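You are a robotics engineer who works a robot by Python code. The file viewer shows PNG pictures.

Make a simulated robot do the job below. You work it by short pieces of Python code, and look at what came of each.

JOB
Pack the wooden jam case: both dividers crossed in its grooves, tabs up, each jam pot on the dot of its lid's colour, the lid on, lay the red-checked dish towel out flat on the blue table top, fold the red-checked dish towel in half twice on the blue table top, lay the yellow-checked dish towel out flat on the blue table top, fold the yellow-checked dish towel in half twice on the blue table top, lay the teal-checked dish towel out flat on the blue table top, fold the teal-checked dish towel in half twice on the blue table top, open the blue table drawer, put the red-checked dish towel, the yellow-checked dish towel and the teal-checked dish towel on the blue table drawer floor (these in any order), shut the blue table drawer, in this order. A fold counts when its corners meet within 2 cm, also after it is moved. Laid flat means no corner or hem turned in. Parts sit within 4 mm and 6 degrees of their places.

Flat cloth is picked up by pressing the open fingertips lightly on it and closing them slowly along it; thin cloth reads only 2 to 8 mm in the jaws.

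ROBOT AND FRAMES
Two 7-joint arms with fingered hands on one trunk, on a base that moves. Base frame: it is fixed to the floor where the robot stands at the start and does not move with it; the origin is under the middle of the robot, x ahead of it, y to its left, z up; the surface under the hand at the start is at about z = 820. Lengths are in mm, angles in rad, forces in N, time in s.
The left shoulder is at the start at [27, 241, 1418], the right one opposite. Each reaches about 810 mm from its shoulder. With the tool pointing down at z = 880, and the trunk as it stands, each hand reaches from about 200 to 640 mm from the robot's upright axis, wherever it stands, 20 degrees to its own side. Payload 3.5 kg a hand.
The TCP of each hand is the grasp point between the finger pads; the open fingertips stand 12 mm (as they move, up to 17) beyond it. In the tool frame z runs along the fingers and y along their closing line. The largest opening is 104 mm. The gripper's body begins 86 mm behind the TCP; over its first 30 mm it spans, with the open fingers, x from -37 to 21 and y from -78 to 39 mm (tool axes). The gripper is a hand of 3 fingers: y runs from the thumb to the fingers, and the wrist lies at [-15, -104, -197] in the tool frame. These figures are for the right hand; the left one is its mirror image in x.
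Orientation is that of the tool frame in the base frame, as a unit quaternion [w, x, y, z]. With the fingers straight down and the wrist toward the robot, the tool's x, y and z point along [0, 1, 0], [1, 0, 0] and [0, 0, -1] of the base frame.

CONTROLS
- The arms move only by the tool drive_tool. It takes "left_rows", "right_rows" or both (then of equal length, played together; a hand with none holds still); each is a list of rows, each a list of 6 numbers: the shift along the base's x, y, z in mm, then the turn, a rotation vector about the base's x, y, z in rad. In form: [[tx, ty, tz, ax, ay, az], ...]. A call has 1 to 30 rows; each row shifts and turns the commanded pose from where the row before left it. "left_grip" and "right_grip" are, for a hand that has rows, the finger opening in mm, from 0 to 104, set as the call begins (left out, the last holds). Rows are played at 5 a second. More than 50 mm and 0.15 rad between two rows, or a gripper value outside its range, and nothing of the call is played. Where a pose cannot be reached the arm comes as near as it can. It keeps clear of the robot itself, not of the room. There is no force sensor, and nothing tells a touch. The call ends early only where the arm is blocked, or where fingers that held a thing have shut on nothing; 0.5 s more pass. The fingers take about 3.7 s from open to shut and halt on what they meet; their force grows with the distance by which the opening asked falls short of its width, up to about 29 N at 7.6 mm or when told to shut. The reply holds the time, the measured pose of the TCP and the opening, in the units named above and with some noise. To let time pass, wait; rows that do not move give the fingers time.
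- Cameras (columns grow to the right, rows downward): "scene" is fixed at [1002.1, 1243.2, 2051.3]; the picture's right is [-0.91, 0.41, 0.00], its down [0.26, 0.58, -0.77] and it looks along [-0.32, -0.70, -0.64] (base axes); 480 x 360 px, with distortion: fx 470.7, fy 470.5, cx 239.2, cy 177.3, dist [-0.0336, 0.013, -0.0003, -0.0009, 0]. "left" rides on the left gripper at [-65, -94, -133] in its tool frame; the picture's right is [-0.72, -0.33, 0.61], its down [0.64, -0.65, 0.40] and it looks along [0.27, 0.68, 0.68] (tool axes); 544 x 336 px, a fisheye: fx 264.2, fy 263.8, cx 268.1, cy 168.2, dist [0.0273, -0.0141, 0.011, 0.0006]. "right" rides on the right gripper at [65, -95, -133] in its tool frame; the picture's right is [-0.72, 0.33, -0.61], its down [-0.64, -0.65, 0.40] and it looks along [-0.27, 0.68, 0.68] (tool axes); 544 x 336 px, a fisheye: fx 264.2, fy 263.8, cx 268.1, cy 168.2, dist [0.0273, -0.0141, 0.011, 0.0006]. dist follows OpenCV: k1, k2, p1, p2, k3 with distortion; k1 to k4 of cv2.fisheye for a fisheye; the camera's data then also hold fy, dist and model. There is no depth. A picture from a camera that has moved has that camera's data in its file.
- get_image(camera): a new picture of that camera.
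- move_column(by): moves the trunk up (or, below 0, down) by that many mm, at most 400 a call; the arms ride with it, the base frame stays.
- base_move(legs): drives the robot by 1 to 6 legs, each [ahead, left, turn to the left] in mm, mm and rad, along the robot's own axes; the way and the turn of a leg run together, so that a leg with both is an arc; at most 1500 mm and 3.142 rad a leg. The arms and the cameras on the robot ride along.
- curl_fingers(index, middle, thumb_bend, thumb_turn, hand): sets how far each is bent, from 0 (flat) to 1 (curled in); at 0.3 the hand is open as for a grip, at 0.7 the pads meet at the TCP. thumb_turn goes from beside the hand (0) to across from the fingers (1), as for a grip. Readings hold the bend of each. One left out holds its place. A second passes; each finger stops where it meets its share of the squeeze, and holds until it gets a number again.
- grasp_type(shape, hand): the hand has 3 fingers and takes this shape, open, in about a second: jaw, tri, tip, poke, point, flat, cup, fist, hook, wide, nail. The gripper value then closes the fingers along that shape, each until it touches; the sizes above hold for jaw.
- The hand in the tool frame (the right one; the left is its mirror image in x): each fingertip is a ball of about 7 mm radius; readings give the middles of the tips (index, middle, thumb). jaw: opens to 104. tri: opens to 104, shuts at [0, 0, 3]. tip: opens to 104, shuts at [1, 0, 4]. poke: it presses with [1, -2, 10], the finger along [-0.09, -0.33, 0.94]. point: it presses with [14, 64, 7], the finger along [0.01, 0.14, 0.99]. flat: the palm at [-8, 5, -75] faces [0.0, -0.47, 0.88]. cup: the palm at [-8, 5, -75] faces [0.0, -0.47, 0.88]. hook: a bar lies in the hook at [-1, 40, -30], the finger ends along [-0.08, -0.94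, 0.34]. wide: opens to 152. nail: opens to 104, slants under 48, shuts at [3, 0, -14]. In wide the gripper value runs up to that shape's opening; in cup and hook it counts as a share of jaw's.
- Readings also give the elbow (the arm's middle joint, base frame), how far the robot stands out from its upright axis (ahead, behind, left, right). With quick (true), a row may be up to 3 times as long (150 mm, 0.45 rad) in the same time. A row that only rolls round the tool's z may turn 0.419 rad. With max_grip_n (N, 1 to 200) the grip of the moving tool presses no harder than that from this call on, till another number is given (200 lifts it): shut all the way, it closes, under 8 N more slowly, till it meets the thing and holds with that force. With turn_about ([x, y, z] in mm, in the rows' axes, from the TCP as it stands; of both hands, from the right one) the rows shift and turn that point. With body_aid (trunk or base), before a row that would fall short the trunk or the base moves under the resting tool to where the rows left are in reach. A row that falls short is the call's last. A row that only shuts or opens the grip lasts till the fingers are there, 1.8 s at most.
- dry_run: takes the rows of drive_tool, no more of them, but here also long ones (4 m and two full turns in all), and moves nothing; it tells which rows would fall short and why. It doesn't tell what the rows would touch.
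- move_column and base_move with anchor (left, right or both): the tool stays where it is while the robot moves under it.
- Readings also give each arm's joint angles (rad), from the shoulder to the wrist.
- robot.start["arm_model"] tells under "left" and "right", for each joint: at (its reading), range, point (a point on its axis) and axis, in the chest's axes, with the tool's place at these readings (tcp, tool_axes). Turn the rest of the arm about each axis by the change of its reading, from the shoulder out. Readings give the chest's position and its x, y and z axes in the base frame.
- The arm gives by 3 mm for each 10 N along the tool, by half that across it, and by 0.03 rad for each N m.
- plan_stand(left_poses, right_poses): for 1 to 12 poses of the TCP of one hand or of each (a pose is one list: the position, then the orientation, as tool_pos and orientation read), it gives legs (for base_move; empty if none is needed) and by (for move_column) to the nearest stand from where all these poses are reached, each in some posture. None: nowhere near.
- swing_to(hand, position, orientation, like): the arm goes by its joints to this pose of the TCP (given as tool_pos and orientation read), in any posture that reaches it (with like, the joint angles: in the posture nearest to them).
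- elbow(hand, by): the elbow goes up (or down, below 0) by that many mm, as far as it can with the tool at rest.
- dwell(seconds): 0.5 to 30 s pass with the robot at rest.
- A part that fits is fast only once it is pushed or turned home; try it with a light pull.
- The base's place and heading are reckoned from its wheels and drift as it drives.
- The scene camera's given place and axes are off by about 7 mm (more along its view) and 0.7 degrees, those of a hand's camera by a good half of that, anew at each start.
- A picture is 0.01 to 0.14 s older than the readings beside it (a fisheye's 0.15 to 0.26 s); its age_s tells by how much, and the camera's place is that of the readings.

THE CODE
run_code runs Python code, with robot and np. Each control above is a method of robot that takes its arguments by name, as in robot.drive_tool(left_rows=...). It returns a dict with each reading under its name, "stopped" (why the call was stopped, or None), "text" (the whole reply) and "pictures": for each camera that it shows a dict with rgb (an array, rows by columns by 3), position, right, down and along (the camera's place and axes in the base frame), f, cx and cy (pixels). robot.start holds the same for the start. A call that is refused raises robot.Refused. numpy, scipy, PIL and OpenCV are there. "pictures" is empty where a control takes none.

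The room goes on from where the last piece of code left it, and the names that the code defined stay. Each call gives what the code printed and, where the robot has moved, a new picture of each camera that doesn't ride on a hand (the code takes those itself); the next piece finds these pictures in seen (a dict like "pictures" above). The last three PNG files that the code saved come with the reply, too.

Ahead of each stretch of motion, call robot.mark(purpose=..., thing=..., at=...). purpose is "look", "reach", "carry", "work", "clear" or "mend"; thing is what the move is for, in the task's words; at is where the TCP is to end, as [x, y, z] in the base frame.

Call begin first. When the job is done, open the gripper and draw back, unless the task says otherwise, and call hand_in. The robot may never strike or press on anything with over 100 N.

Request:
begin()

```text
The code runs in /workdir/runs/start0.
t: 0.0
left_tool_pos: [380.9, 151.6, 1150.9]
left_orientation: [0.0, 0.706, 0.708, 0.0]
left_gripper_width: 103.7
left_shape: jaw
left_bend: [0.3, 0.3, 0.3, 0.97]
left_fingertips: [[-6.5, 58.1, 2.8], [11.4, 59.0, 3.7], [-0.6, -58.8, 2.9]]
left_joint angles: [0.752, 0.7, -0.956, 2.382, 0.468, -1.799, 1.173]
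left_elbow: [204.0, 417.0, 1246.0]
right_tool_pos: [412.4, -229.8, 1046.2]
right_orientation: [-0.001, 0.706, 0.708, -0.001]
right_gripper_width: 103.5
right_shape: jaw
right_bend: [0.3, 0.3, 0.3, 0.97]
right_fingertips: [[6.7, 58.1, 3.3], [-11.4, 59.8, 3.5], [0.3, -58.7, 1.7]]
right_joint angles: [0.101, 0.475, -0.312, 2.135, 0.208, -1.443, 0.499]
right_elbow: [77.0, -371.0, 1149.0]
trunk travel left (down, up): [-512.0, 242.0]
robot x, y, heading: [-0.3, -0.5, 0.004]
stands out: [490.0, 240.0, 490.0, 440.0]
chest position: [7.1, -0.0, 1418.0]
chest axes: [[0.9998, 0.0, -0.0196], [0.0, 1.0, 0.0], [0.0196, 0.0, 0.9998]]
at 0 s; pictures: scene
```

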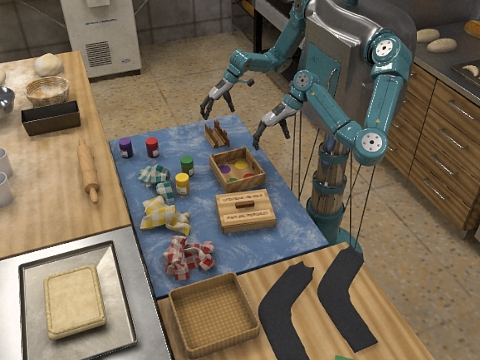

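```python
from PIL import Image
import cv2, json
print(robot.start.keys())
print(robot.start['text'] if 'text' in robot.start else '')
for c in ['scene','left','right']:
    r=robot.get_image(camera=c)
    p=r['pictures'][c]
    print({k:v for k,v in p.items() if k!='rgb'})
    im=Image.fromarray(p['rgb']); s=3 if c=='scene' else 2
    im.resize((im.width*s,im.height*s),Image.LANCZOS).save(c+'.png')
print(robot.start['arm_model'])
```

```text
dict_keys(['stopped', 'text', 't', 'left_tool_pos', 'left_orientation', 'left_gripper_width', 'left_shape', 'left_bend', 'left_fingertips', 'left_joint angles', 'left_elbow', 'right_tool_pos', 'right_orientation', 'right_gripper_width', 'right_shape', 'right_bend', 'right_fingertips', 'right_joint angles', 'right_elbow', 'trunk travel left (down, up)', 'robot x, y, heading', 'stands out', 'chest position', 'chest axes', 'pictures', 'arm_model'])
t: 0.0
left_tool_pos: [380.9, 151.6, 1150.9]
left_orientation: [0.0, 0.706, 0.708, 0.0]
left_gripper_width: 103.7
left_shape: jaw
left_bend: [0.3, 0.3, 0.3, 0.97]
left_fingertips: [[-6.5, 58.1, 2.8], [11.4, 59.0, 3.7], [-0.6, -58.8, 2.9]]
left_joint angles: [0.752, 0.7, -0.956, 2.382, 0.468, -1.799, 1.173]
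left_elbow: [204.0, 417.0, 1246.0]
right_tool_pos: [412.4, -229.8, 1046.2]
right_orientation: [-0.001, 0.706, 0.708, -0.001]
right_gripper_width: 103.5
right_shape: jaw
right_bend: [0.3, 0.3, 0.3, 0.97]
right_fingertips: [[6.7, 58.1, 3.3], [-11.4, 59.8, 3.5], [0.3, -58.7, 1.7]]
right_joint angles: [0.101, 0.475, -0.312, 2.135, 0.208, -1.443, 0.499]
right_elbow: [77.0, -371.0, 1149.0]
trunk travel left (down, up): [-512.0, 242.0]
robot x, y, heading: [-0.3, -0.5, 0.004]
stands out: [490.0, 240.0, 490.0, 440.0]
chest position: [7.1, -0.0, 1418.0]
chest axes: [[0.9998, 0.0, -0.0196], [0.0, 1.0, 0.0], [0.0196, 0.0, 0.9998]]
{'position': array([1002.1, 1243.2, 2051.3]), 'right': array([-0.9116,  0.411 ,  0.    ]), 'down': array([ 0.2624,  0.5821, -0.7696]), 'along': array([-0.3163, -0.7016, -0.6385]), 'f': 470.7, 'cx': 239.2, 'cy': 177.3, 'fy': 470.5, 'dist': array([-0.0336,  0.013 , -0.0003, -0.0009,  0.    ]), 'model': 'radial', 'age_s': 0.056}
{'position': array([ 286.6,   85.7, 1284.5]), 'right': array([-0.3261, -0.7197, -0.6129]), 'down': array([-0.6526,  0.6404, -0.4048]), 'along': array([ 0.6839,  0.2679, -0.6786]), 'f': 264.2, 'cx': 268.1, 'cy': 168.2, 'fy': 263.8, 'dist': array([ 0.0273, -0.0141,  0.011 ,  0.0006]), 'model': 'fisheye', 'age_s': 0.191}
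{'position': array([ 318.1, -166. , 1179.7]), 'right': array([ 0.3267, -0.7191,  0.6134]), 'down': array([-0.653 , -0.6408, -0.4035]), 'along': array([ 0.6832, -0.2687, -0.6789]), 'f': 264.2, 'cx': 268.1, 'cy': 168.2, 'fy': 263.8, 'dist': array([ 0.0273, -0.0141,  0.011 ,  0.0006]), 'model': 'fisheye', 'age_s': 0.207}
{'left': {'at': [0.75154, 0.69918, -0.95627, 2.38185, 0.46827, -1.79978, 1.17269], 'range': [[-1.15192, 2.96706], [-0.40143, 2.56563], [-2.56563, 2.56563], [0.03491, 2.51327], [-2.86234, 2.86234], [-2.00713, 2.00713], [-3.00197, 3.00197]], 'point': [[20.0, 173.5, 0.0], [20.0, 240.5, 0.0], [67.3, 298.7, -50.6], [200.0, 416.6, -168.4], [240.7, 336.4, -142.6], [270.7, 166.5, -64.6], [304.7, 166.6, -107.8]], 'axis': [[0.0, -1.0, 0.0], [0.7306, 0.0, 0.6828], [-0.5226, -0.6435, 0.5592], [-0.3436, -0.4413, -0.829], [-0.1584, 0.8973, -0.412], [-0.7245, -0.3891, -0.5689], [-0.6174, -0.0008, 0.7867]], 'slides': [False, False, False, False, False, False, False], 'tcp': [379.1, 151.6, -259.7], 'tool_axes': [[-0.0017, 1.0, -0.0003], [0.9998, 0.0017, 0.0196], [0.0196, -0.0003, -0.9998]]}, 'right': {'at': [0.1021, 0.47473, -0.31241, 2.13506, 0.20822, -1.44321, 0.49882], 'range': [[-1.15192, 2.96706], [-0.40143, 2.56563], [-2.56563, 2.56563], [0.03491, 2.51327], [-2.86234, 2.86234], [-2.00713, 2.00713], [-3.00197, 3.00197]], 'point': [[20.0, -173.5, 0.0], [20.0, -240.5, 0.0], [28.2, -281.9, -80.1], [74.9, -370.6, -268.1], [159.9, -335.1, -251.3], [304.5, -245.1, -168.5], [338.4, -245.0, -211.8]], 'axis': [[0.0, -1.0, 0.0], [-0.9948, 0.0, -0.1019], [0.0906, -0.4572, -0.8848], [0.2614, -0.8463, 0.4641], [0.7635, 0.4755, 0.437], [0.3778, -0.8777, 0.2948], [0.6167, 0.001, -0.7872]], 'slides': [False, False, False, False, False, False, False], 'tcp': [412.6, -229.8, -363.8], 'tool_axes':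 [[-0.0014, 1.0, 0.0002], [0.9998, 0.0014, 0.0187], [0.0187, 0.0003, -0.9998]]}}
at 0 s; pictures: scene.png, left.png, right.png
```

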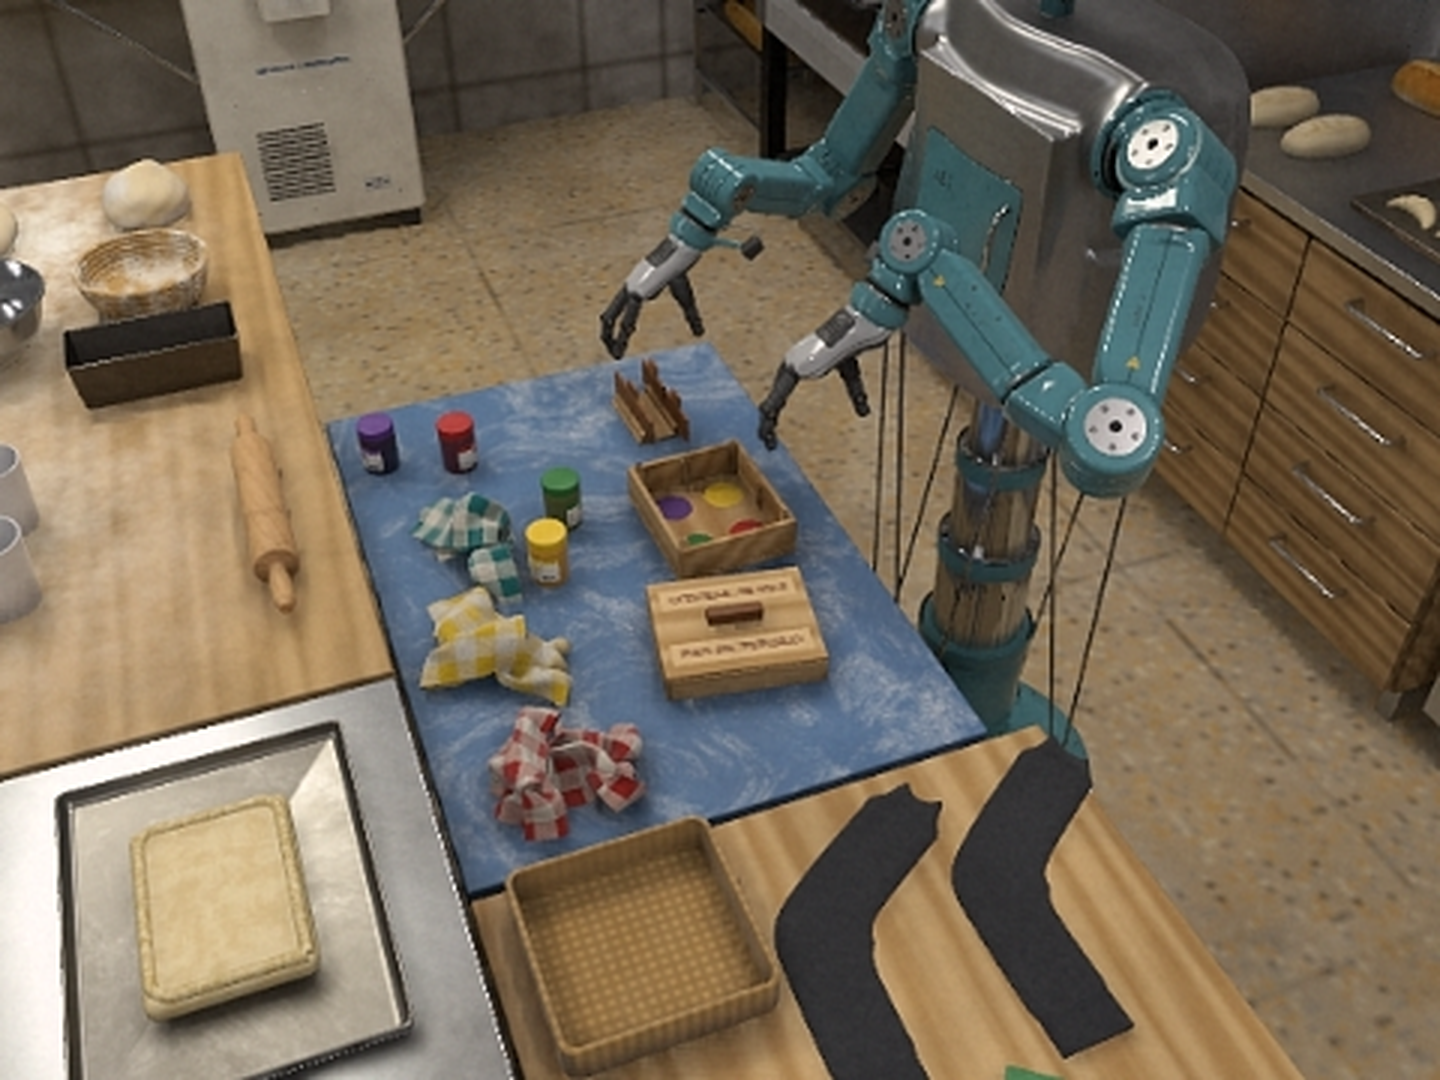

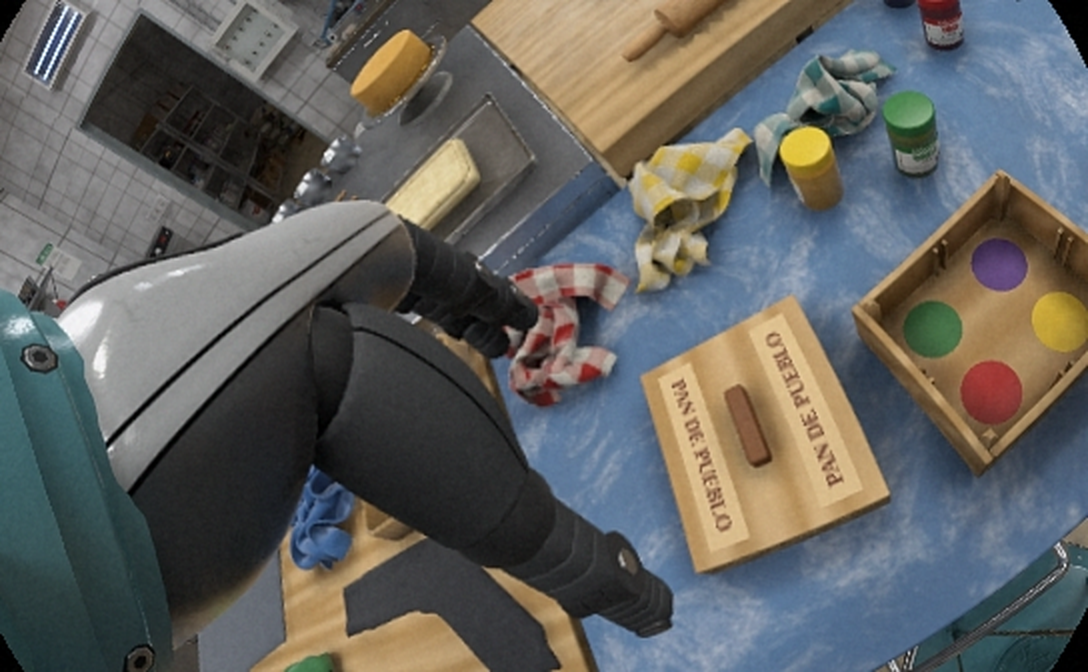

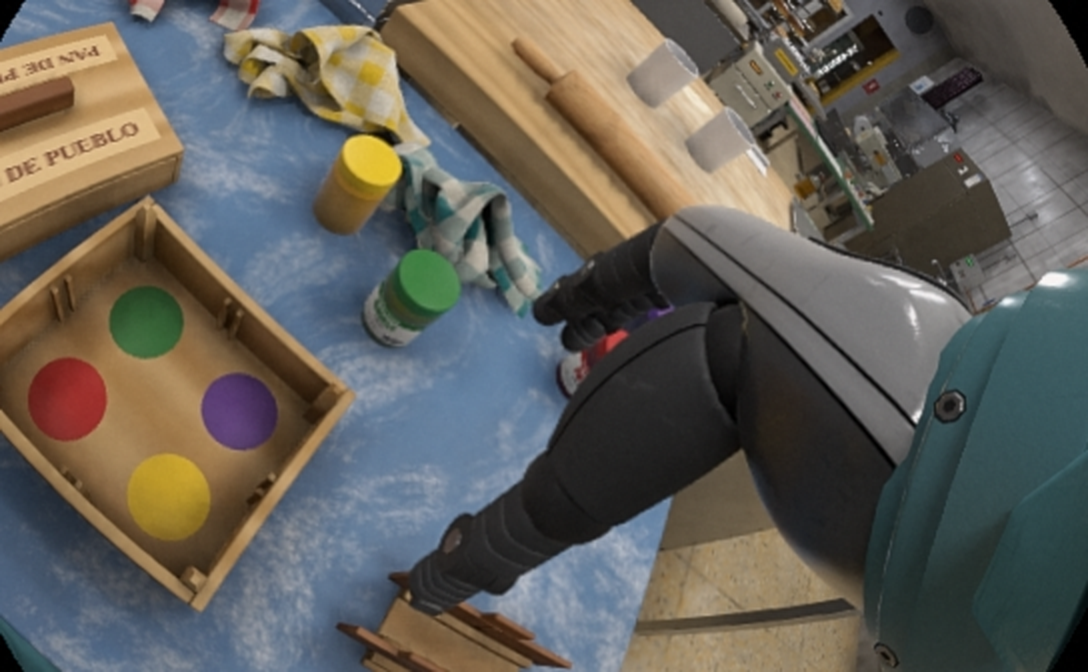

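```python
from scipy.spatial.transform import Rotation as Rot
from PIL import ImageDraw
def cam_R(p): 
    R=np.array([p['right'],p['down'],p['along']],float)
    U,_,Vt=np.linalg.svd(R); return U@Vt
def proj(p,P):
    P=np.asarray(P,float); sh=P.shape[:-1]
    X=(P.reshape(-1,3)-np.array(p['position']))@cam_R(p).T
    d=p['dist']
    if p['model']=='fisheye':
        r=np.hypot(X[:,0],X[:,1]); th=np.arctan2(r,X[:,2])
        thd=th*(1+d[0]*th**2+d[1]*th**4+d[2]*th**6+d[3]*th**8)
        s=thd/np.maximum(r,1e-9); x=X[:,0]*s; y=X[:,1]*s
        x[th>1.5]=1e3
    else:
        a=X[:,0]/X[:,2]; b=X[:,1]/X[:,2]; r2=a*a+b*b
        k=1+d[0]*r2+d[1]*r2**2+d[4]*r2**3
        x=a*k+2*d[2]*a*b+d[3]*(r2+2*a*a); y=b*k+d[2]*(r2+2*b*b)+2*d[3]*a*b
    return np.stack([p['f']*x+p['cx'],p['fy']*y+p['cy']],-1).reshape(sh+(2,))
def ray(p,uv):
    x=(uv[0]-p['cx'])/p['f']; y=(uv[1]-p['cy'])/p['fy']; d=p['dist']
    if p['model']=='fisheye':
        thd=np.hypot(x,y); th=thd
        for i in range(30): th=thd/(1+d[0]*th**2+d[1]*th**4+d[2]*th**6+d[3]*th**8)
        v=np.array([x/max(thd,1e-9)*np.sin(th),y/max(thd,1e-9)*np.sin(th),np.cos(th)])
    else:
        K=np.array([[p['f'],0,p['cx']],[0,p['fy'],p['cy']],[0,0,1]])
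        q=cv2.undistortPoints(np.array([[uv]],float),K,np.array(d))[0,0]
        v=np.array([q[0],q[1],1]); v/=np.linalg.norm(v)
    return cam_R(p).T@v
def onz(p,uv,z):
    v=ray(p,uv); o=np.array(p['position']); return o+v*(z-o[2])/v[2]
def tri(obs):
    A=np.zeros((3,3)); b=np.zeros(3)
    for p,uv in obs:
        v=ray(p,uv); M=np.eye(3)-np.outer(v,v); A+=M; b+=M@np.array(p['position'])
    X=np.linalg.solve(A,b)
    return X.round(1),[np.round(proj(p,X)-np.array(uv),1).tolist() for p,uv in obs]
def topdown(p,z,x0,x1,y0,y1,s=1.5,grid=50,name=None,pts=()):
    # image: up=+x, left=+y
    H=int((x1-x0)*s); W=int((y1-y0)*s)
    xs=x1-(np.arange(H)+.5)/s; ys=y1-(np.arange(W)+.5)/s
    G=np.stack([np.repeat(xs[:,None],W,1),np.repeat(ys[None],H,0),np.full((H,W),z)],-1)
    uv=proj(p,G).astype(np.float32)
    im=Image.fromarray(cv2.remap(p['rgb'],uv[...,0],uv[...,1],cv2.INTER_CUBIC))
    d=ImageDraw.Draw(im,'RGBA')
    if grid:
        for x in range(int(np.ceil(x0/grid))*grid,int(x1)+1,grid):
            d.line([(0,(x1-x)*s),(W,(x1-x)*s)],fill=(255,255,255,70)); d.text((2,(x1-x)*s),str(x),fill=(255,255,0,255))
        for y in range(int(np.ceil(y0/grid))*grid,int(y1)+1,grid):
            d.line([((y1-y)*s,0),((y1-y)*s,H)],fill=(255,255,255,70)); d.text(((y1-y)*s+2,2),str(y),fill=(255,255,0,255))
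    for q in pts:
        u,v=(y1-q[1])*s,(x1-q[0])*s; d.ellipse([u-3,v-3,u+3,v+3],outline=(255,0,255,255))
    if name: im.save(name)
    return im
def crop(p,u0,v0,u1,v1,s=6,name=None,grid=10,pts=(),lines=()):
    im=Image.fromarray(p['rgb']).crop((u0,v0,u1,v1)).resize(((u1-u0)*s,(v1-v0)*s),Image.BICUBIC)
    d=ImageDraw.Draw(im,'RGBA')
    f=lambda u,v:((u-u0+.5)*s,(v-v0+.5)*s)
    if grid:
        for u in range(-(-u0//grid)*grid,u1,grid):
            d.line([(f(u,0)[0],0),(f(u,0)[0],im.height)],fill=(255,255,255,40)); d.text((f(u,0)[0]+1,1),str(u),fill=(255,255,0,255))
        for v in range(-(-v0//grid)*grid,v1,grid):
            d.line([(0,f(0,v)[1]),(im.width,f(0,v)[1])],fill=(255,255,255,40)); d.text((1,f(0,v)[1]+1),str(v),fill=(255,255,0,255))
    for P in pts:
        u,v=f(*proj(p,P)); d.ellipse([u-3,v-3,u+3,v+3],outline=(255,0,255,255))
    for L in lines:
        L=np.array(L,float)
        for a,b in zip(L[:-1],L[1:]):
            q=proj(p,a+(b-a)*np.linspace(0,1,12)[:,None]); d.line([f(*x) for x in q],fill=(0,255,255,200))
    if name: im.save(name)
    return im
def pic(c): return robot.get_image(camera=c)['pictures'][c]
def picavg(c,n=4):
    ps=[pic(c) for i in range(n)]
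    p=dict(ps[-1]); p['rgb']=np.mean([q['rgb'] for q in ps],0).round().astype(np.uint8)
    for k in ['position','right','down','along']: p[k]=np.mean([q[k] for q in ps],0)
    return p
S0=picavg('scene');L0=picavg('left');R0=picavg('right')
topdown(S0,820,150,900,-600,600,1.2,name='a.png')
topdown(L0,820,150,900,-600,600,1.2,name='b.png')
topdown(R0,820,150,900,-600,600,1.2,name='c.png')
```

```text
at 0 s; pictures: a.png, b.png, c.png
```

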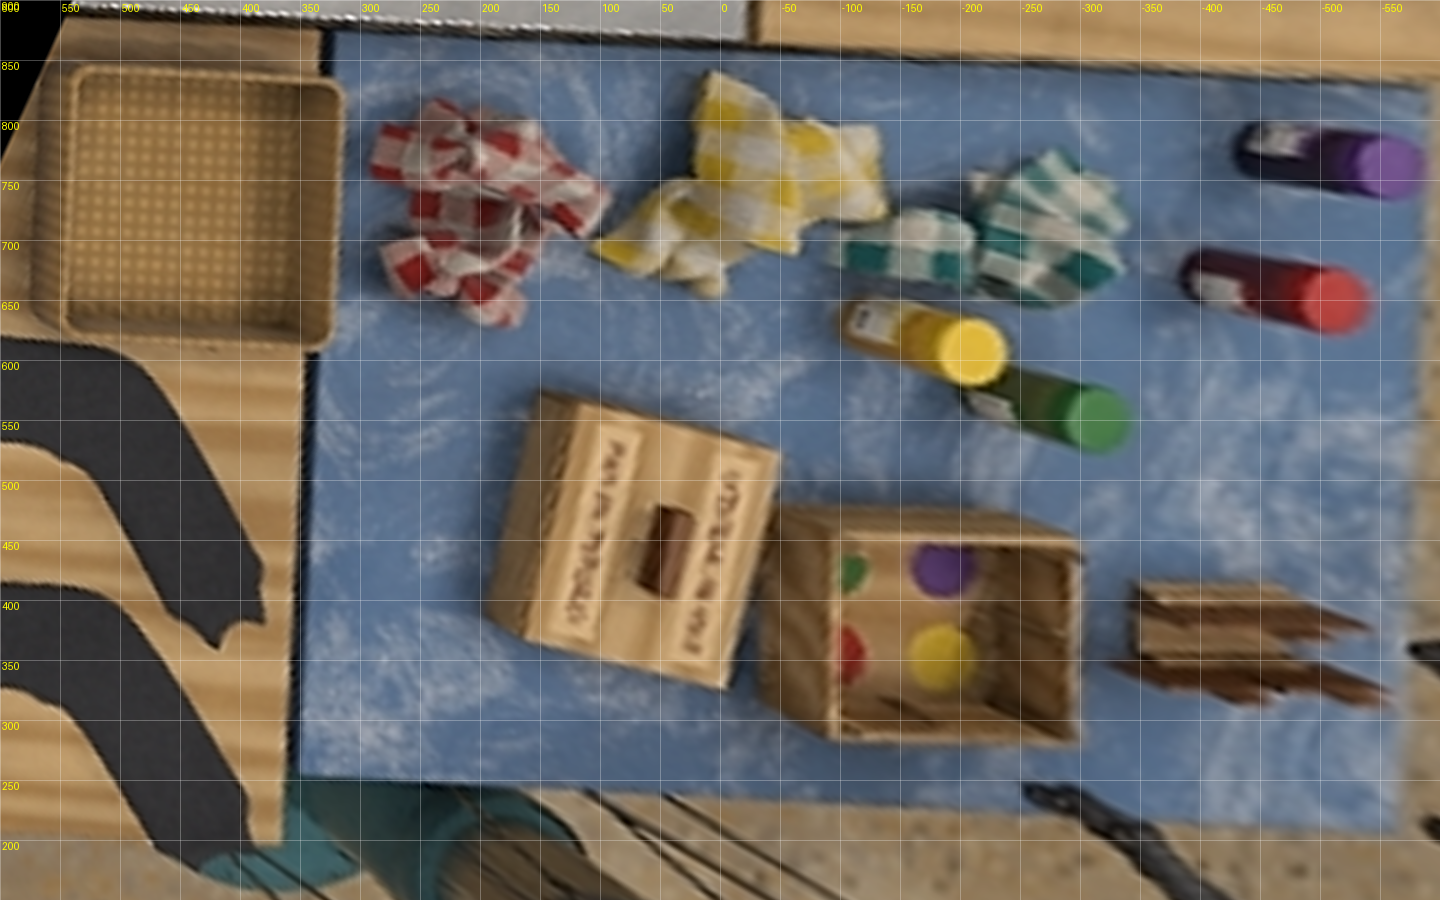

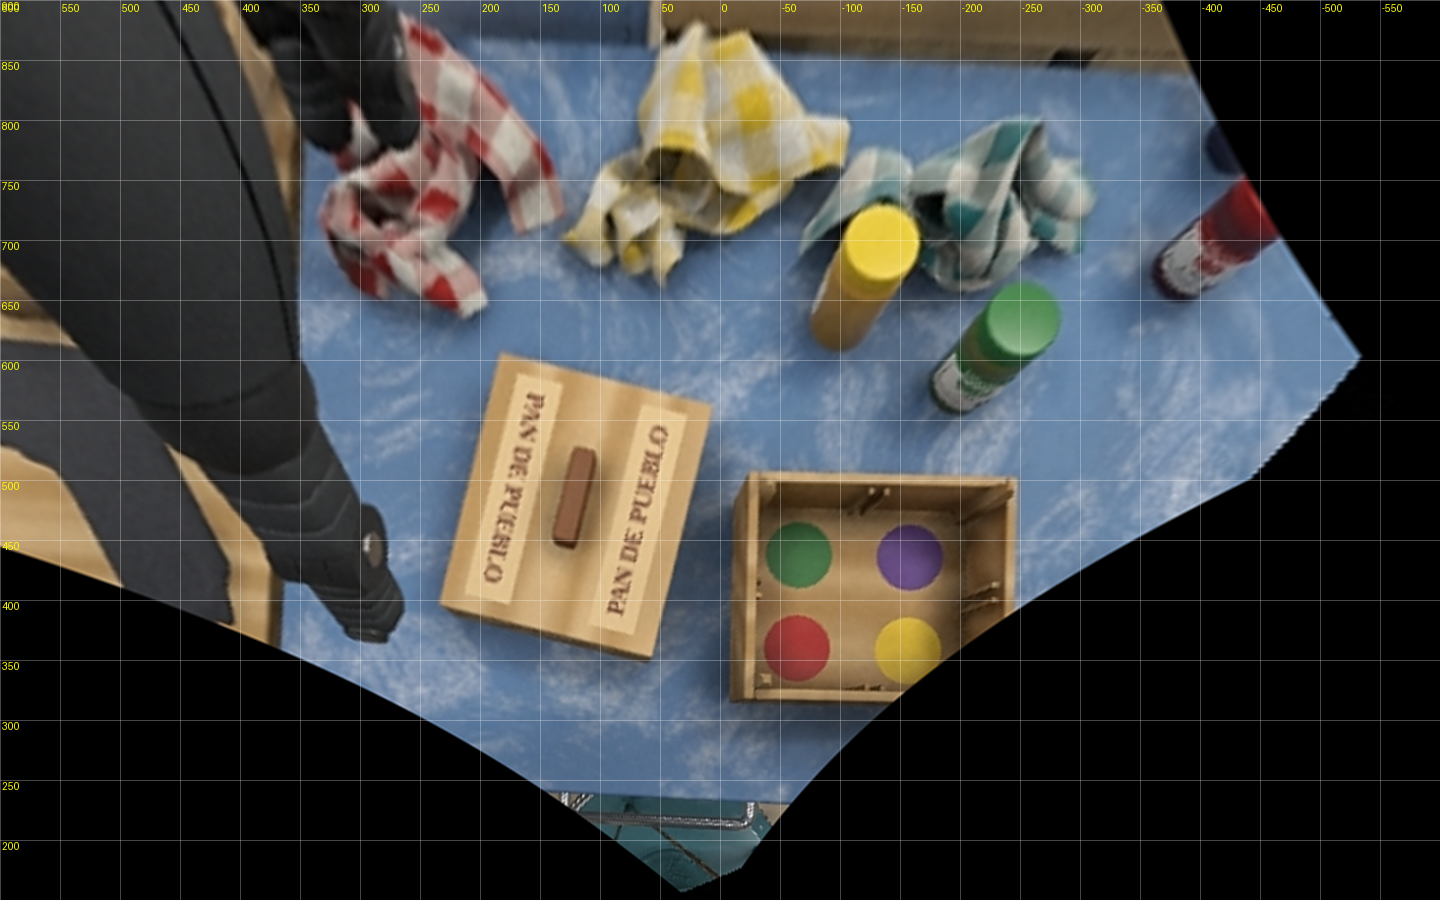

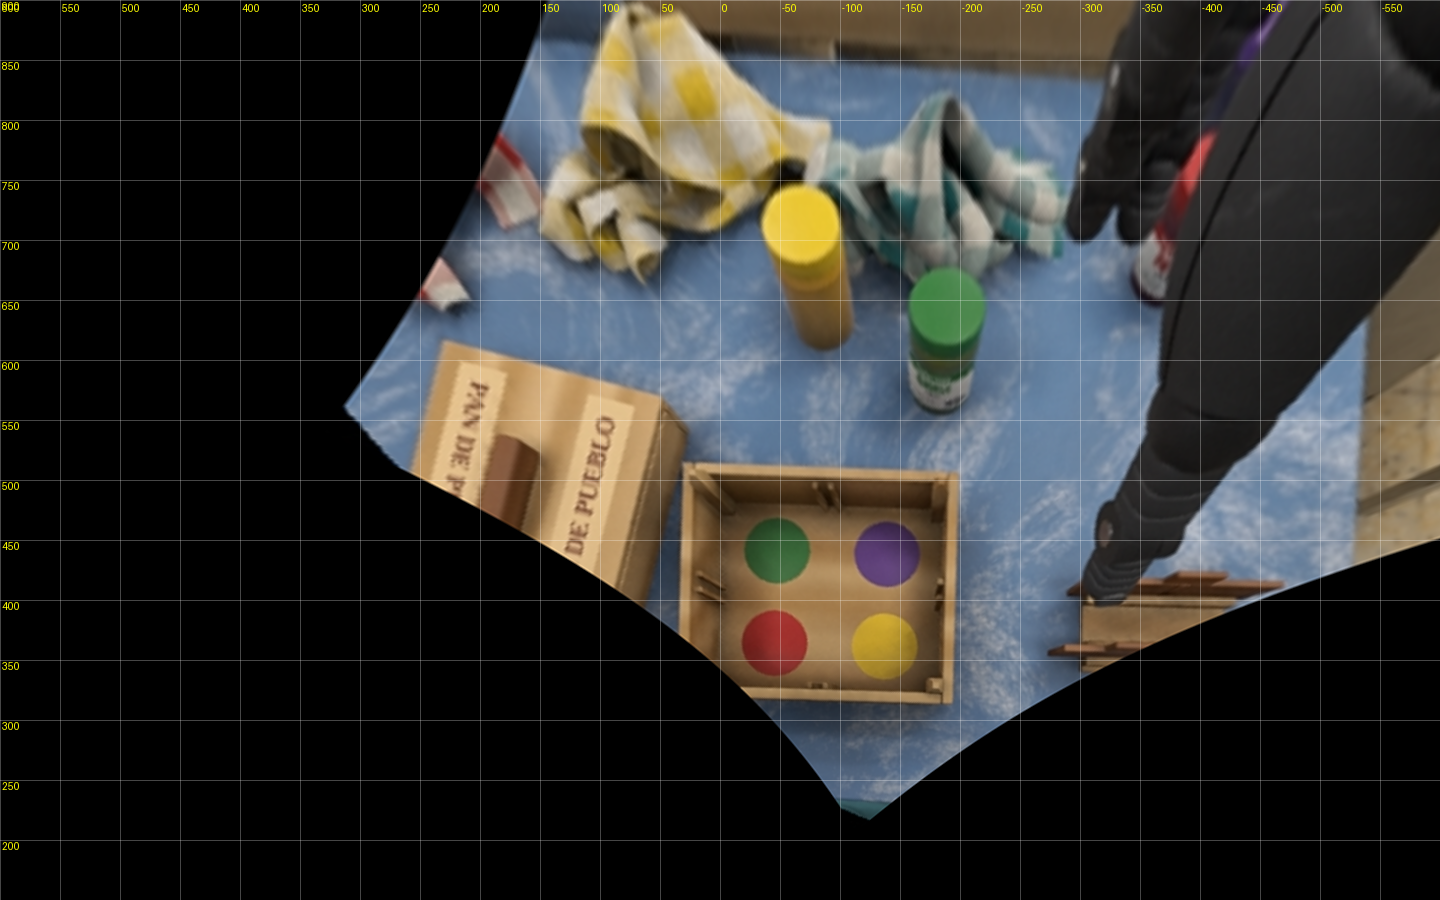

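```python
crop(R0,0,85,190,315,5,'a.png')
crop(L0,415,75,544,245,7,'b.png')
crop(S0,190,105,285,240,9,'c.png')
```

```text
at 0 s; pictures: a.png, b.png, c.png
```

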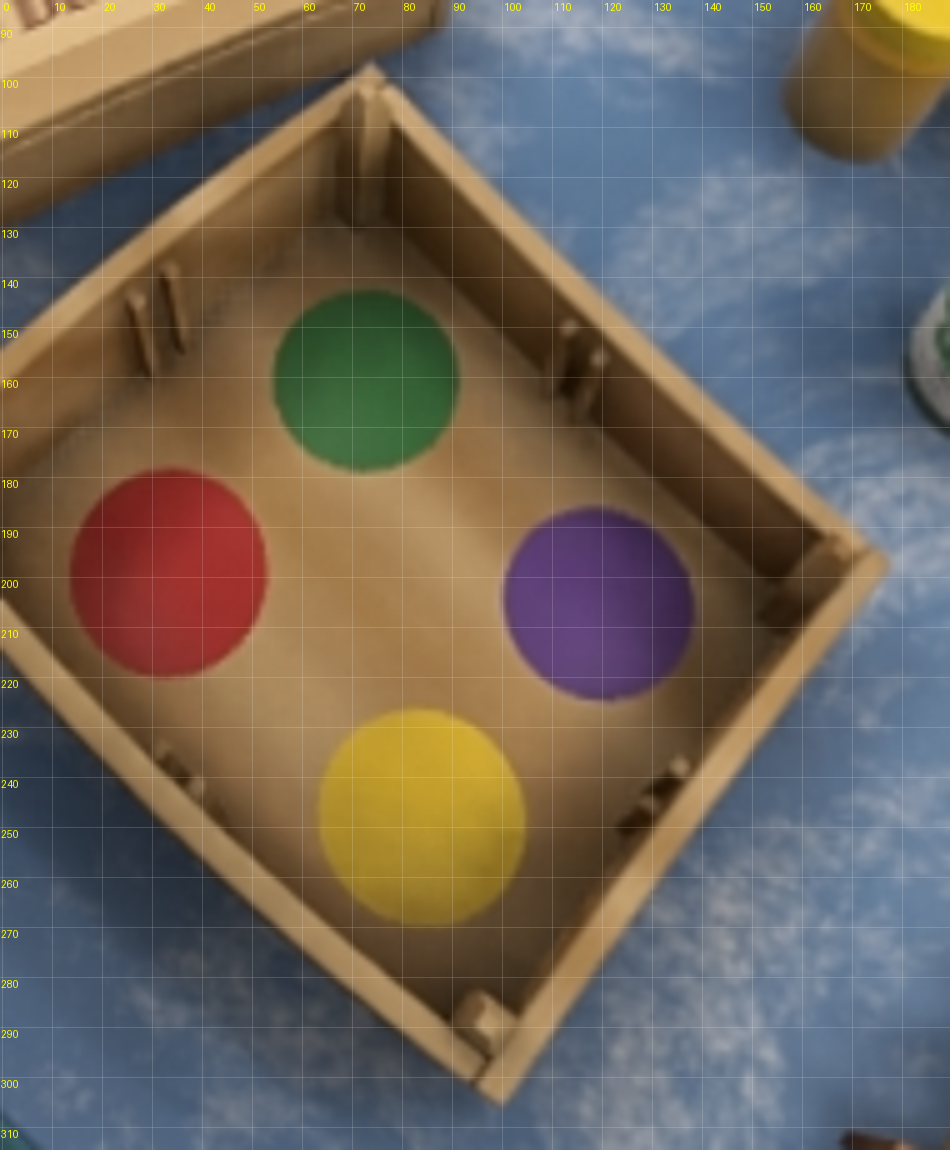

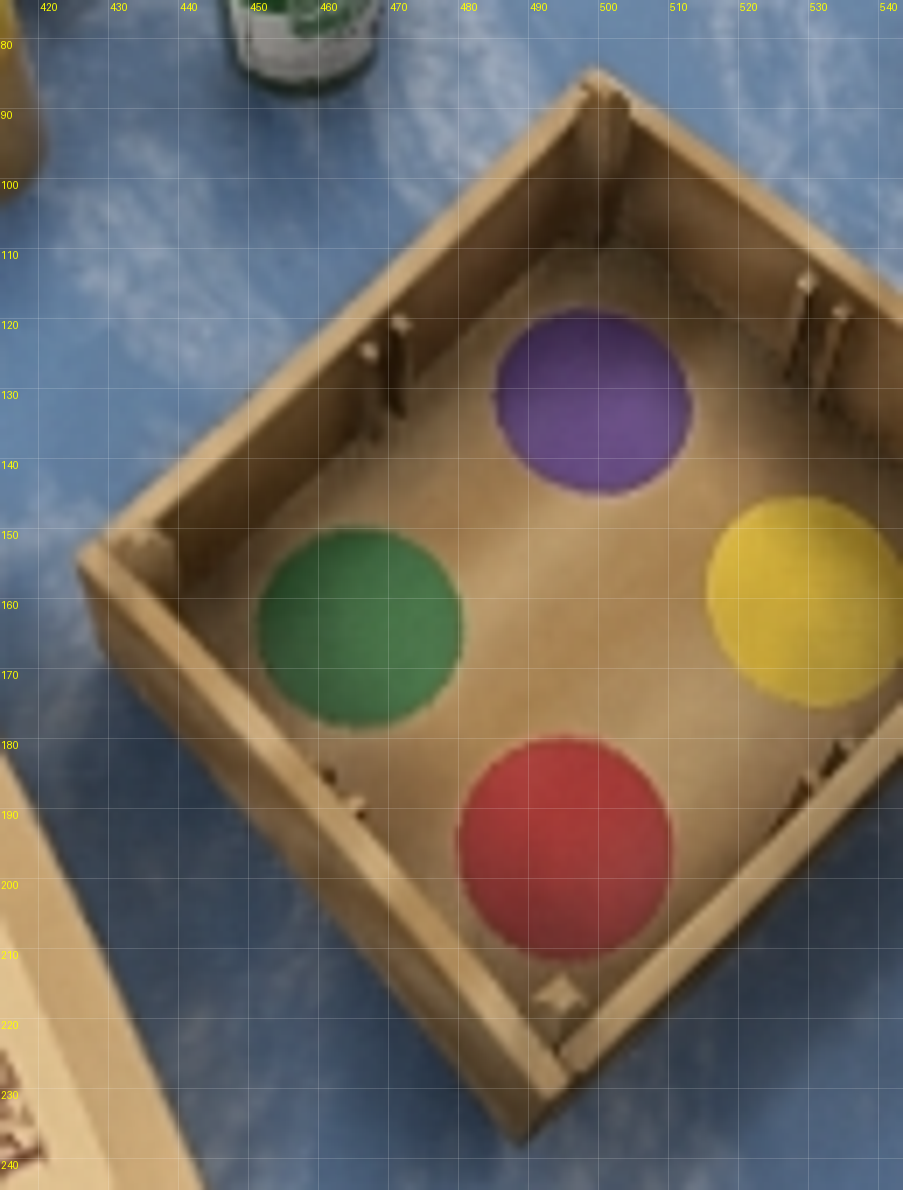

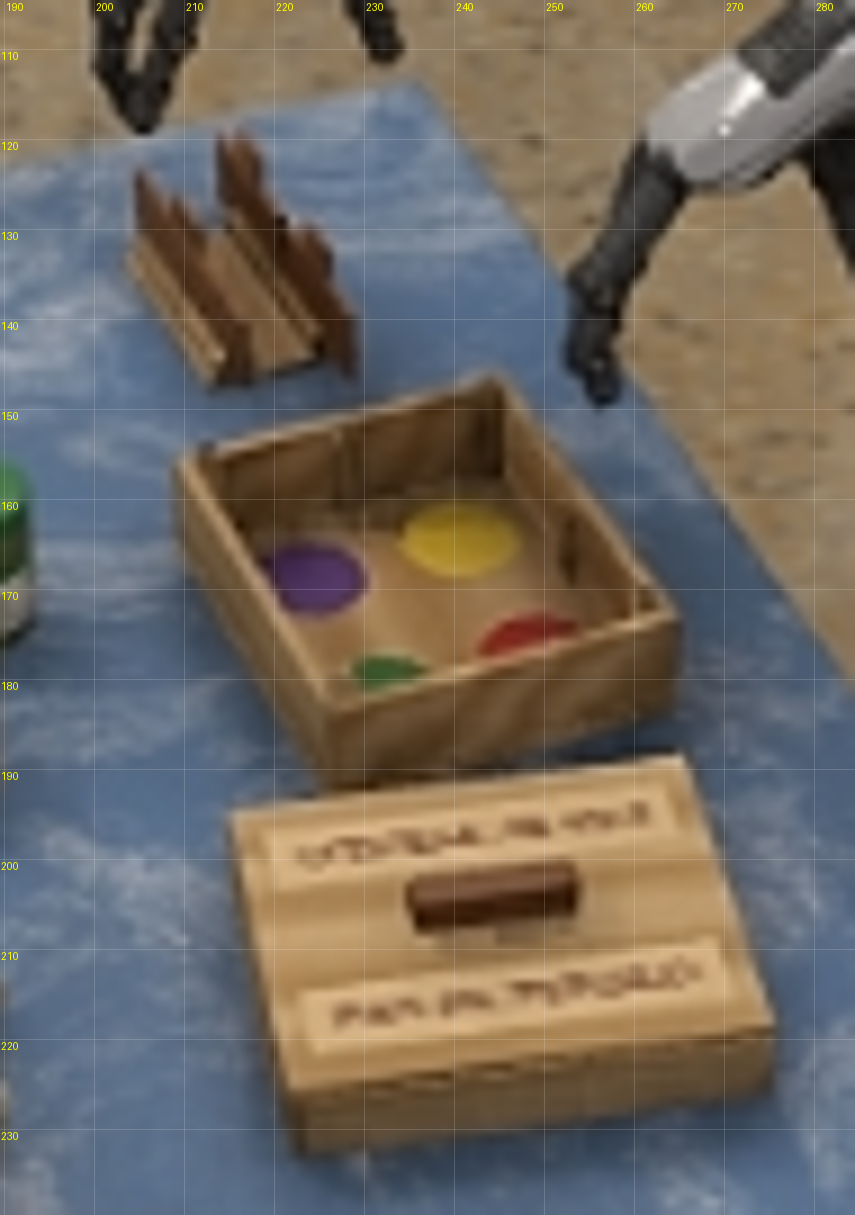

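```python
def blob(p,seed,tol=None,R=30,mode='hue'):
    hsv=cv2.cvtColor(p['rgb'],cv2.COLOR_RGB2HSV_FULL).astype(float)
    lab=p['rgb'].astype(float); ch=lab/ (lab.sum(-1,keepdims=True)+1e-6)
    u,v=int(seed[0]),int(seed[1]); c=ch[v-1:v+2,u-1:u+2].reshape(-1,3).mean(0)
    D=np.linalg.norm(ch-c,axis=-1); m=(D<(tol or 0.07)).astype(np.uint8)
    yy,xx=np.mgrid[:m.shape[0],:m.shape[1]]; m[(xx-u)**2+(yy-v)**2>R*R]=0
    n,l=cv2.connectedComponents(m); k=l==l[v,u]
    return k
def blob_c(p,k,z):
    cs,_=cv2.findContours(k.astype(np.uint8),cv2.RETR_EXTERNAL,cv2.CHAIN_APPROX_NONE)
    c=max(cs,key=len)[:,0].astype(float)
    P=np.array([onz(p,q,z)[:2] for q in c])
    A=np.c_[2*P,np.ones(len(P))]; s=np.linalg.lstsq(A,(P**2).sum(1),rcond=None)[0]
    r=np.sqrt(s[2]+s[0]**2+s[1]**2); 
    return proj(p,[s[0],s[1],z]), s[:2].round(1), round(r,1), np.std(np.linalg.norm(P-s[:2],axis=1)).round(2)
dots={}
for n,a,b in [('green',(466,164),(73,161)),('red',(495,196),(33,199)),('purple',(499,132),(119,205)),('yellow',(529,160),(84,248))]:
    ka=blob(L0,a,R=19);kb=blob(R0,b,R=25)
    ca=blob_c(L0,ka,845);cb=blob_c(R0,kb,845)
    print(n,ca,cb,tri([(L0,ca[0]),(R0,cb[0])]))
print('corner far-left',tri([(L0,(425.3,153.3)),(R0,(73.8,97))]), tri([(L0,(425.3,153.3)),(R0,(73.8,97)),(S0,(226,183.5))]))
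print('corner far-right',tri([(L0,(499.3,83.7)),(R0,(177.5,197.5))]))
print('ribs far',tri([(L0,(467.3,124.7)),(R0,(113.5,150))]),tri([(L0,(471.8,120.7)),(R0,(119.5,156.2))]))
print('ribs right',tri([(L0,(529.8,115)),(R0,(135.6,238))]),tri([(L0,(534.6,119.2)),(R0,(129.6,245.5))]))
print('ribs left',tri([(L0,(465.2,189.7)),(R0,(26.5,144.5))]))
print('ribs near',tri([(L0,(530.3,186)),(R0,(32,234.5))]))
crop(R0,155,275,300,336,8,'a.png')
crop(R0,145,55,240,185,8,'b.png')
crop(L0,310,135,455,295,7,'c.png')
```

```text
green (array([465.89037153, 163.82689446]), array([429.5, -57.8]), np.float64(23.9), np.float64(0.49)) (array([ 72.93536809, 160.12274743]), array([432.7, -56. ]), np.float64(23.3), np.float64(0.37)) (array([430.1, -57.1, 847.8]), [[-0.6, -0.7], [-0.8, 0.9]])
red (array([495.22978574, 195.46708538]), array([355.9, -56.1]), np.float64(24.5), np.float64(0.48)) (array([ 33.1522136 , 198.59131576]), array([360.9, -53.8]), np.float64(24.1), np.float64(0.38)) (array([357.9, -55.1, 848. ]), [[-1.1, -1.2], [-1.3, 1.7]])
purple (array([499.13381635, 131.62232396]), array([ 427.4, -145.1]), np.float64(23.9), np.float64(0.49)) (array([119.545823  , 205.04571151]), array([ 429.7, -141.3]), np.float64(23.5), np.float64(0.37)) (array([ 426.3, -141.8,  851.7]), [[-0.4, -0.5], [-0.5, 0.6]])
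yellow (array([529.73732357, 159.55714328]), array([ 354.9, -143.8]), np.float64(26.2), np.float64(1.0)) (array([ 84.27957275, 247.72828193]), array([ 358.6, -139.4]), np.float64(25.1), np.float64(0.44)) (array([ 355.8, -140.1,  852.2]), [[-0.9, -0.8], [-0.9, 1.4]])
corner far-left (array([474.4,  -8.7, 892.1]), [[-0.3, -0.4], [-0.4, 0.4]]) (array([480.3, -11.4, 889.9]), [[-1.3, -3.2], [4.2, 0.3], [2.7, 0.8]])
corner far-right (array([ 465.3, -191.7,  897.9]), [[0.3, 0.3], [0.4, -0.4]])
ribs far (array([461.6, -95.6, 887.8]), [[-0.2, -0.3], [-0.4, 0.4]]) (array([ 460.8, -106.4,  888.2]), [[-0.2, -0.3], [-0.3, 0.3]])
ribs right (array([ 394.3, -180.1,  892.8]), [[-0.7, -0.7], [-0.8, 1.1]]) (array([ 383.8, -179.5,  892.5]), [[-0.6, -0.6], [-0.7, 1.0]])
ribs left (array([390. , -15.7, 884.7]), [[-1.0, -1.2], [-1.4, 1.5]])
ribs near (array([324.5, -92.1, 886.1]), [[-1.5, -1.4], [-1.6, 2.4]])
at 0 s; pictures: a.png, b.png, c.png
```

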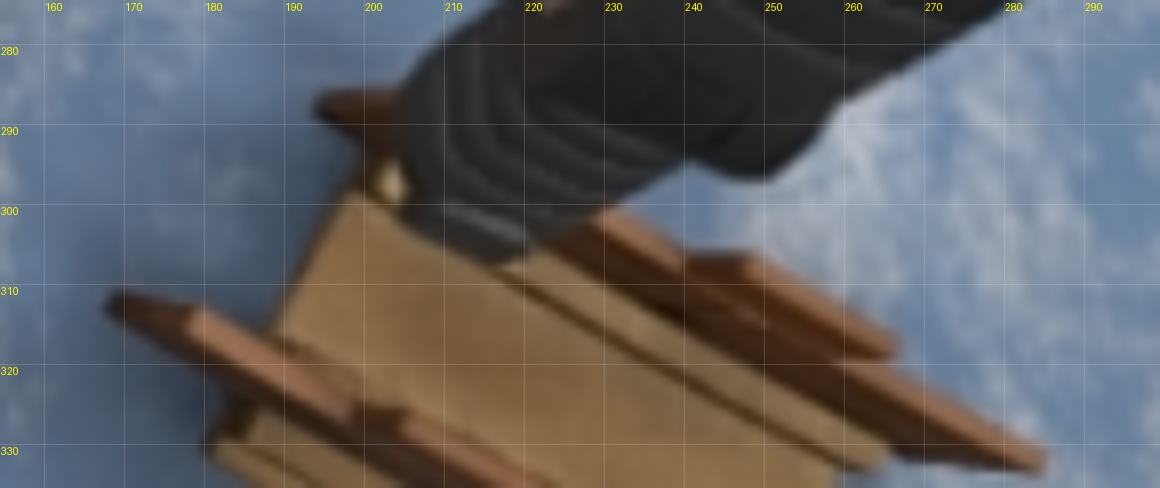

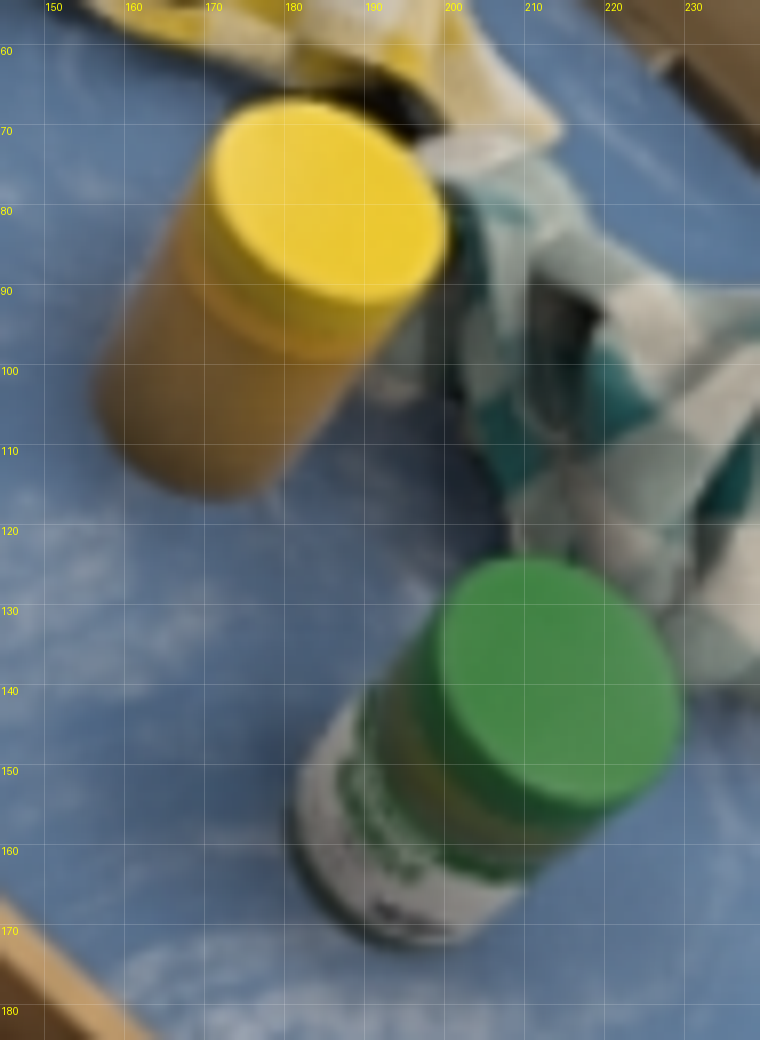

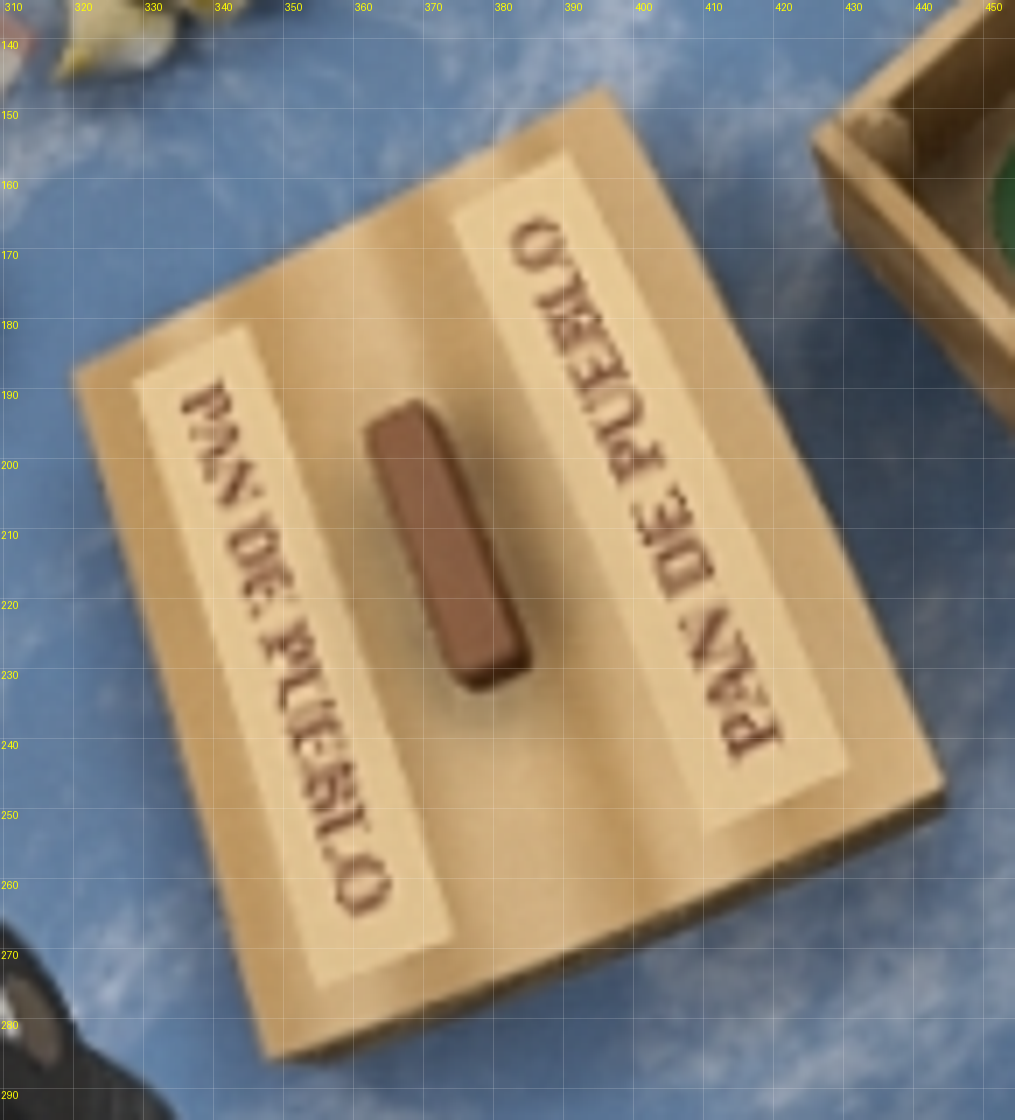

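```python
from scipy.optimize import least_squares
DELTA={'scene':np.zeros(6),'left':np.zeros(6),'right':np.zeros(6)}
def corr(p,d=None):
    q=dict(p); d=DELTA[p['cam']] if d is None else d
    R0_=p['R_raw']; R=Rot.from_rotvec(d[3:]).as_matrix()@R0_
    q['position']=p['pos_raw']+R0_.T@d[:3]; q['right'],q['down'],q['along']=R
    return q
def tag(p,c):
    p=dict(p); p['cam']=c; p['R_raw']=cam_R(p); p['pos_raw']=np.array(p['position'],float); return p
S0=tag(S0,'scene');L0=tag(L0,'left');R0=tag(R0,'right')
def shot(c,n=3): return corr(tag(picavg(c,n),c))
ZT=842.
def rect(p,z,x0,x1,y0,y1,s):
    H=int((x1-x0)*s); W=int((y1-y0)*s)
    xs=x1-(np.arange(H)+.5)/s; ys=y1-(np.arange(W)+.5)/s
    G=np.stack([np.repeat(xs[:,None],W,1),np.repeat(ys[None],H,0),np.full((H,W),z)],-1)
    uv=proj(p,G).astype(np.float32)
    im=cv2.remap(p['rgb'],uv[...,0],uv[...,1],cv2.INTER_CUBIC)
    h,w=p['rgb'].shape[:2]
    ok=(uv[...,0]>2)&(uv[...,0]<w-3)&(uv[...,1]>2)&(uv[...,1]<h-3)
    return im,ok
def bluemask(im):
    f=im.astype(float); return (f[...,2]>f[...,0]*1.06+2)&(f[...,2]>f[...,1]*1.03)&(f[...,2]>85)&(f[...,1]>f[...,0])
def match(pa,pb,half=22,search=14,step=22,thr=0.75,sig=1.5,box=(230,860,-560,360)):
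    x0,x1,y0,y1=box; s=1.0
    A,oa=rect(corr(pa),ZT,x0,x1,y0,y1,s);B,ob=rect(corr(pb),ZT,x0,x1,y0,y1,s)
    ma=oa&bluemask(cv2.GaussianBlur(A,(0,0),1.5)); mb=ob&bluemask(cv2.GaussianBlur(B,(0,0),1.5))
    def g(I):
        I=I.astype(np.float32); I=I[...,0]/(I[...,2]+1)
        return cv2.GaussianBlur(I,(0,0),sig)-cv2.GaussianBlur(I,(0,0),12)
    a=g(A);b=g(B); out=[]
    for r in range(half+search,a.shape[0]-half-search,step):
        for c in range(half+search,a.shape[1]-half-search,step):
            if ma[r-half-4:r+half+5,c-half-4:c+half+5].mean()<0.995: continue
            T=a[r-half:r+half+1,c-half:c+half+1]
            if T.std()<0.008: continue
            M=cv2.matchTemplate(b[r-half-search:r+half+search+1,c-half-search:c+half+search+1],T,cv2.TM_CCOEFF_NORMED)
            _,mx,_,(j,i)=cv2.minMaxLoc(M)
            if mx<thr or i in(0,2*search) or j in (0,2*search): continue
            r2=r+i-search;c2=c+j-search
            if mb[r2-half-4:r2+half+5,c2-half-4:c2+half+5].mean()<0.995: continue
            di=(M[i-1,j]-M[i+1,j])/(2*(M[i-1,j]-2*M[i,j]+M[i+1,j])); dj=(M[i,j-1]-M[i,j+1])/(2*(M[i,j-1]-2*M[i,j]+M[i,j+1]))
            PA=[x1-(r+.5)/s,y1-(c+.5)/s,ZT];PB=[x1-(r2+di+.5)/s,y1-(c2+dj+.5)/s,ZT]
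            out.append((proj(corr(pa),PA),proj(corr(pb),PB),np.array(PB[:2])-PA[:2],PA[:2],mx))
    return out
for a,b in [(L0,R0),(L0,S0),(R0,S0)]:
    m=match(a,b); print(a['cam'],b['cam'],len(m))
    for q in m[::4]: print('   ',np.round(q[3]),q[2].round(1),round(q[4],2))
```

```text
left right 34
    [626. 148.] [-0.4 -6. ] 0.97
    [604.  82.] [-0.4 -4.8] 0.99
    [604.  -6.] [-0.9 -3. ] 0.99
    [582.  -6.] [-0.9 -2.1] 0.92
    [560. -50.] [-1.  -2.3] 0.98
    [ 560. -292.] [-4.   6.2] 0.96
    [538. -72.] [ 1.1 -1.2] 0.97
    [ 538. -292.] [-3.3  6.1] 0.95
    [ 494. -270.] [-1.3  5.6] 0.9
left scene 2
    [296. 104.] [13.2 -1.1] 0.92
right scene 0
at 0 s; pictures: none, as the robot has not moved
```

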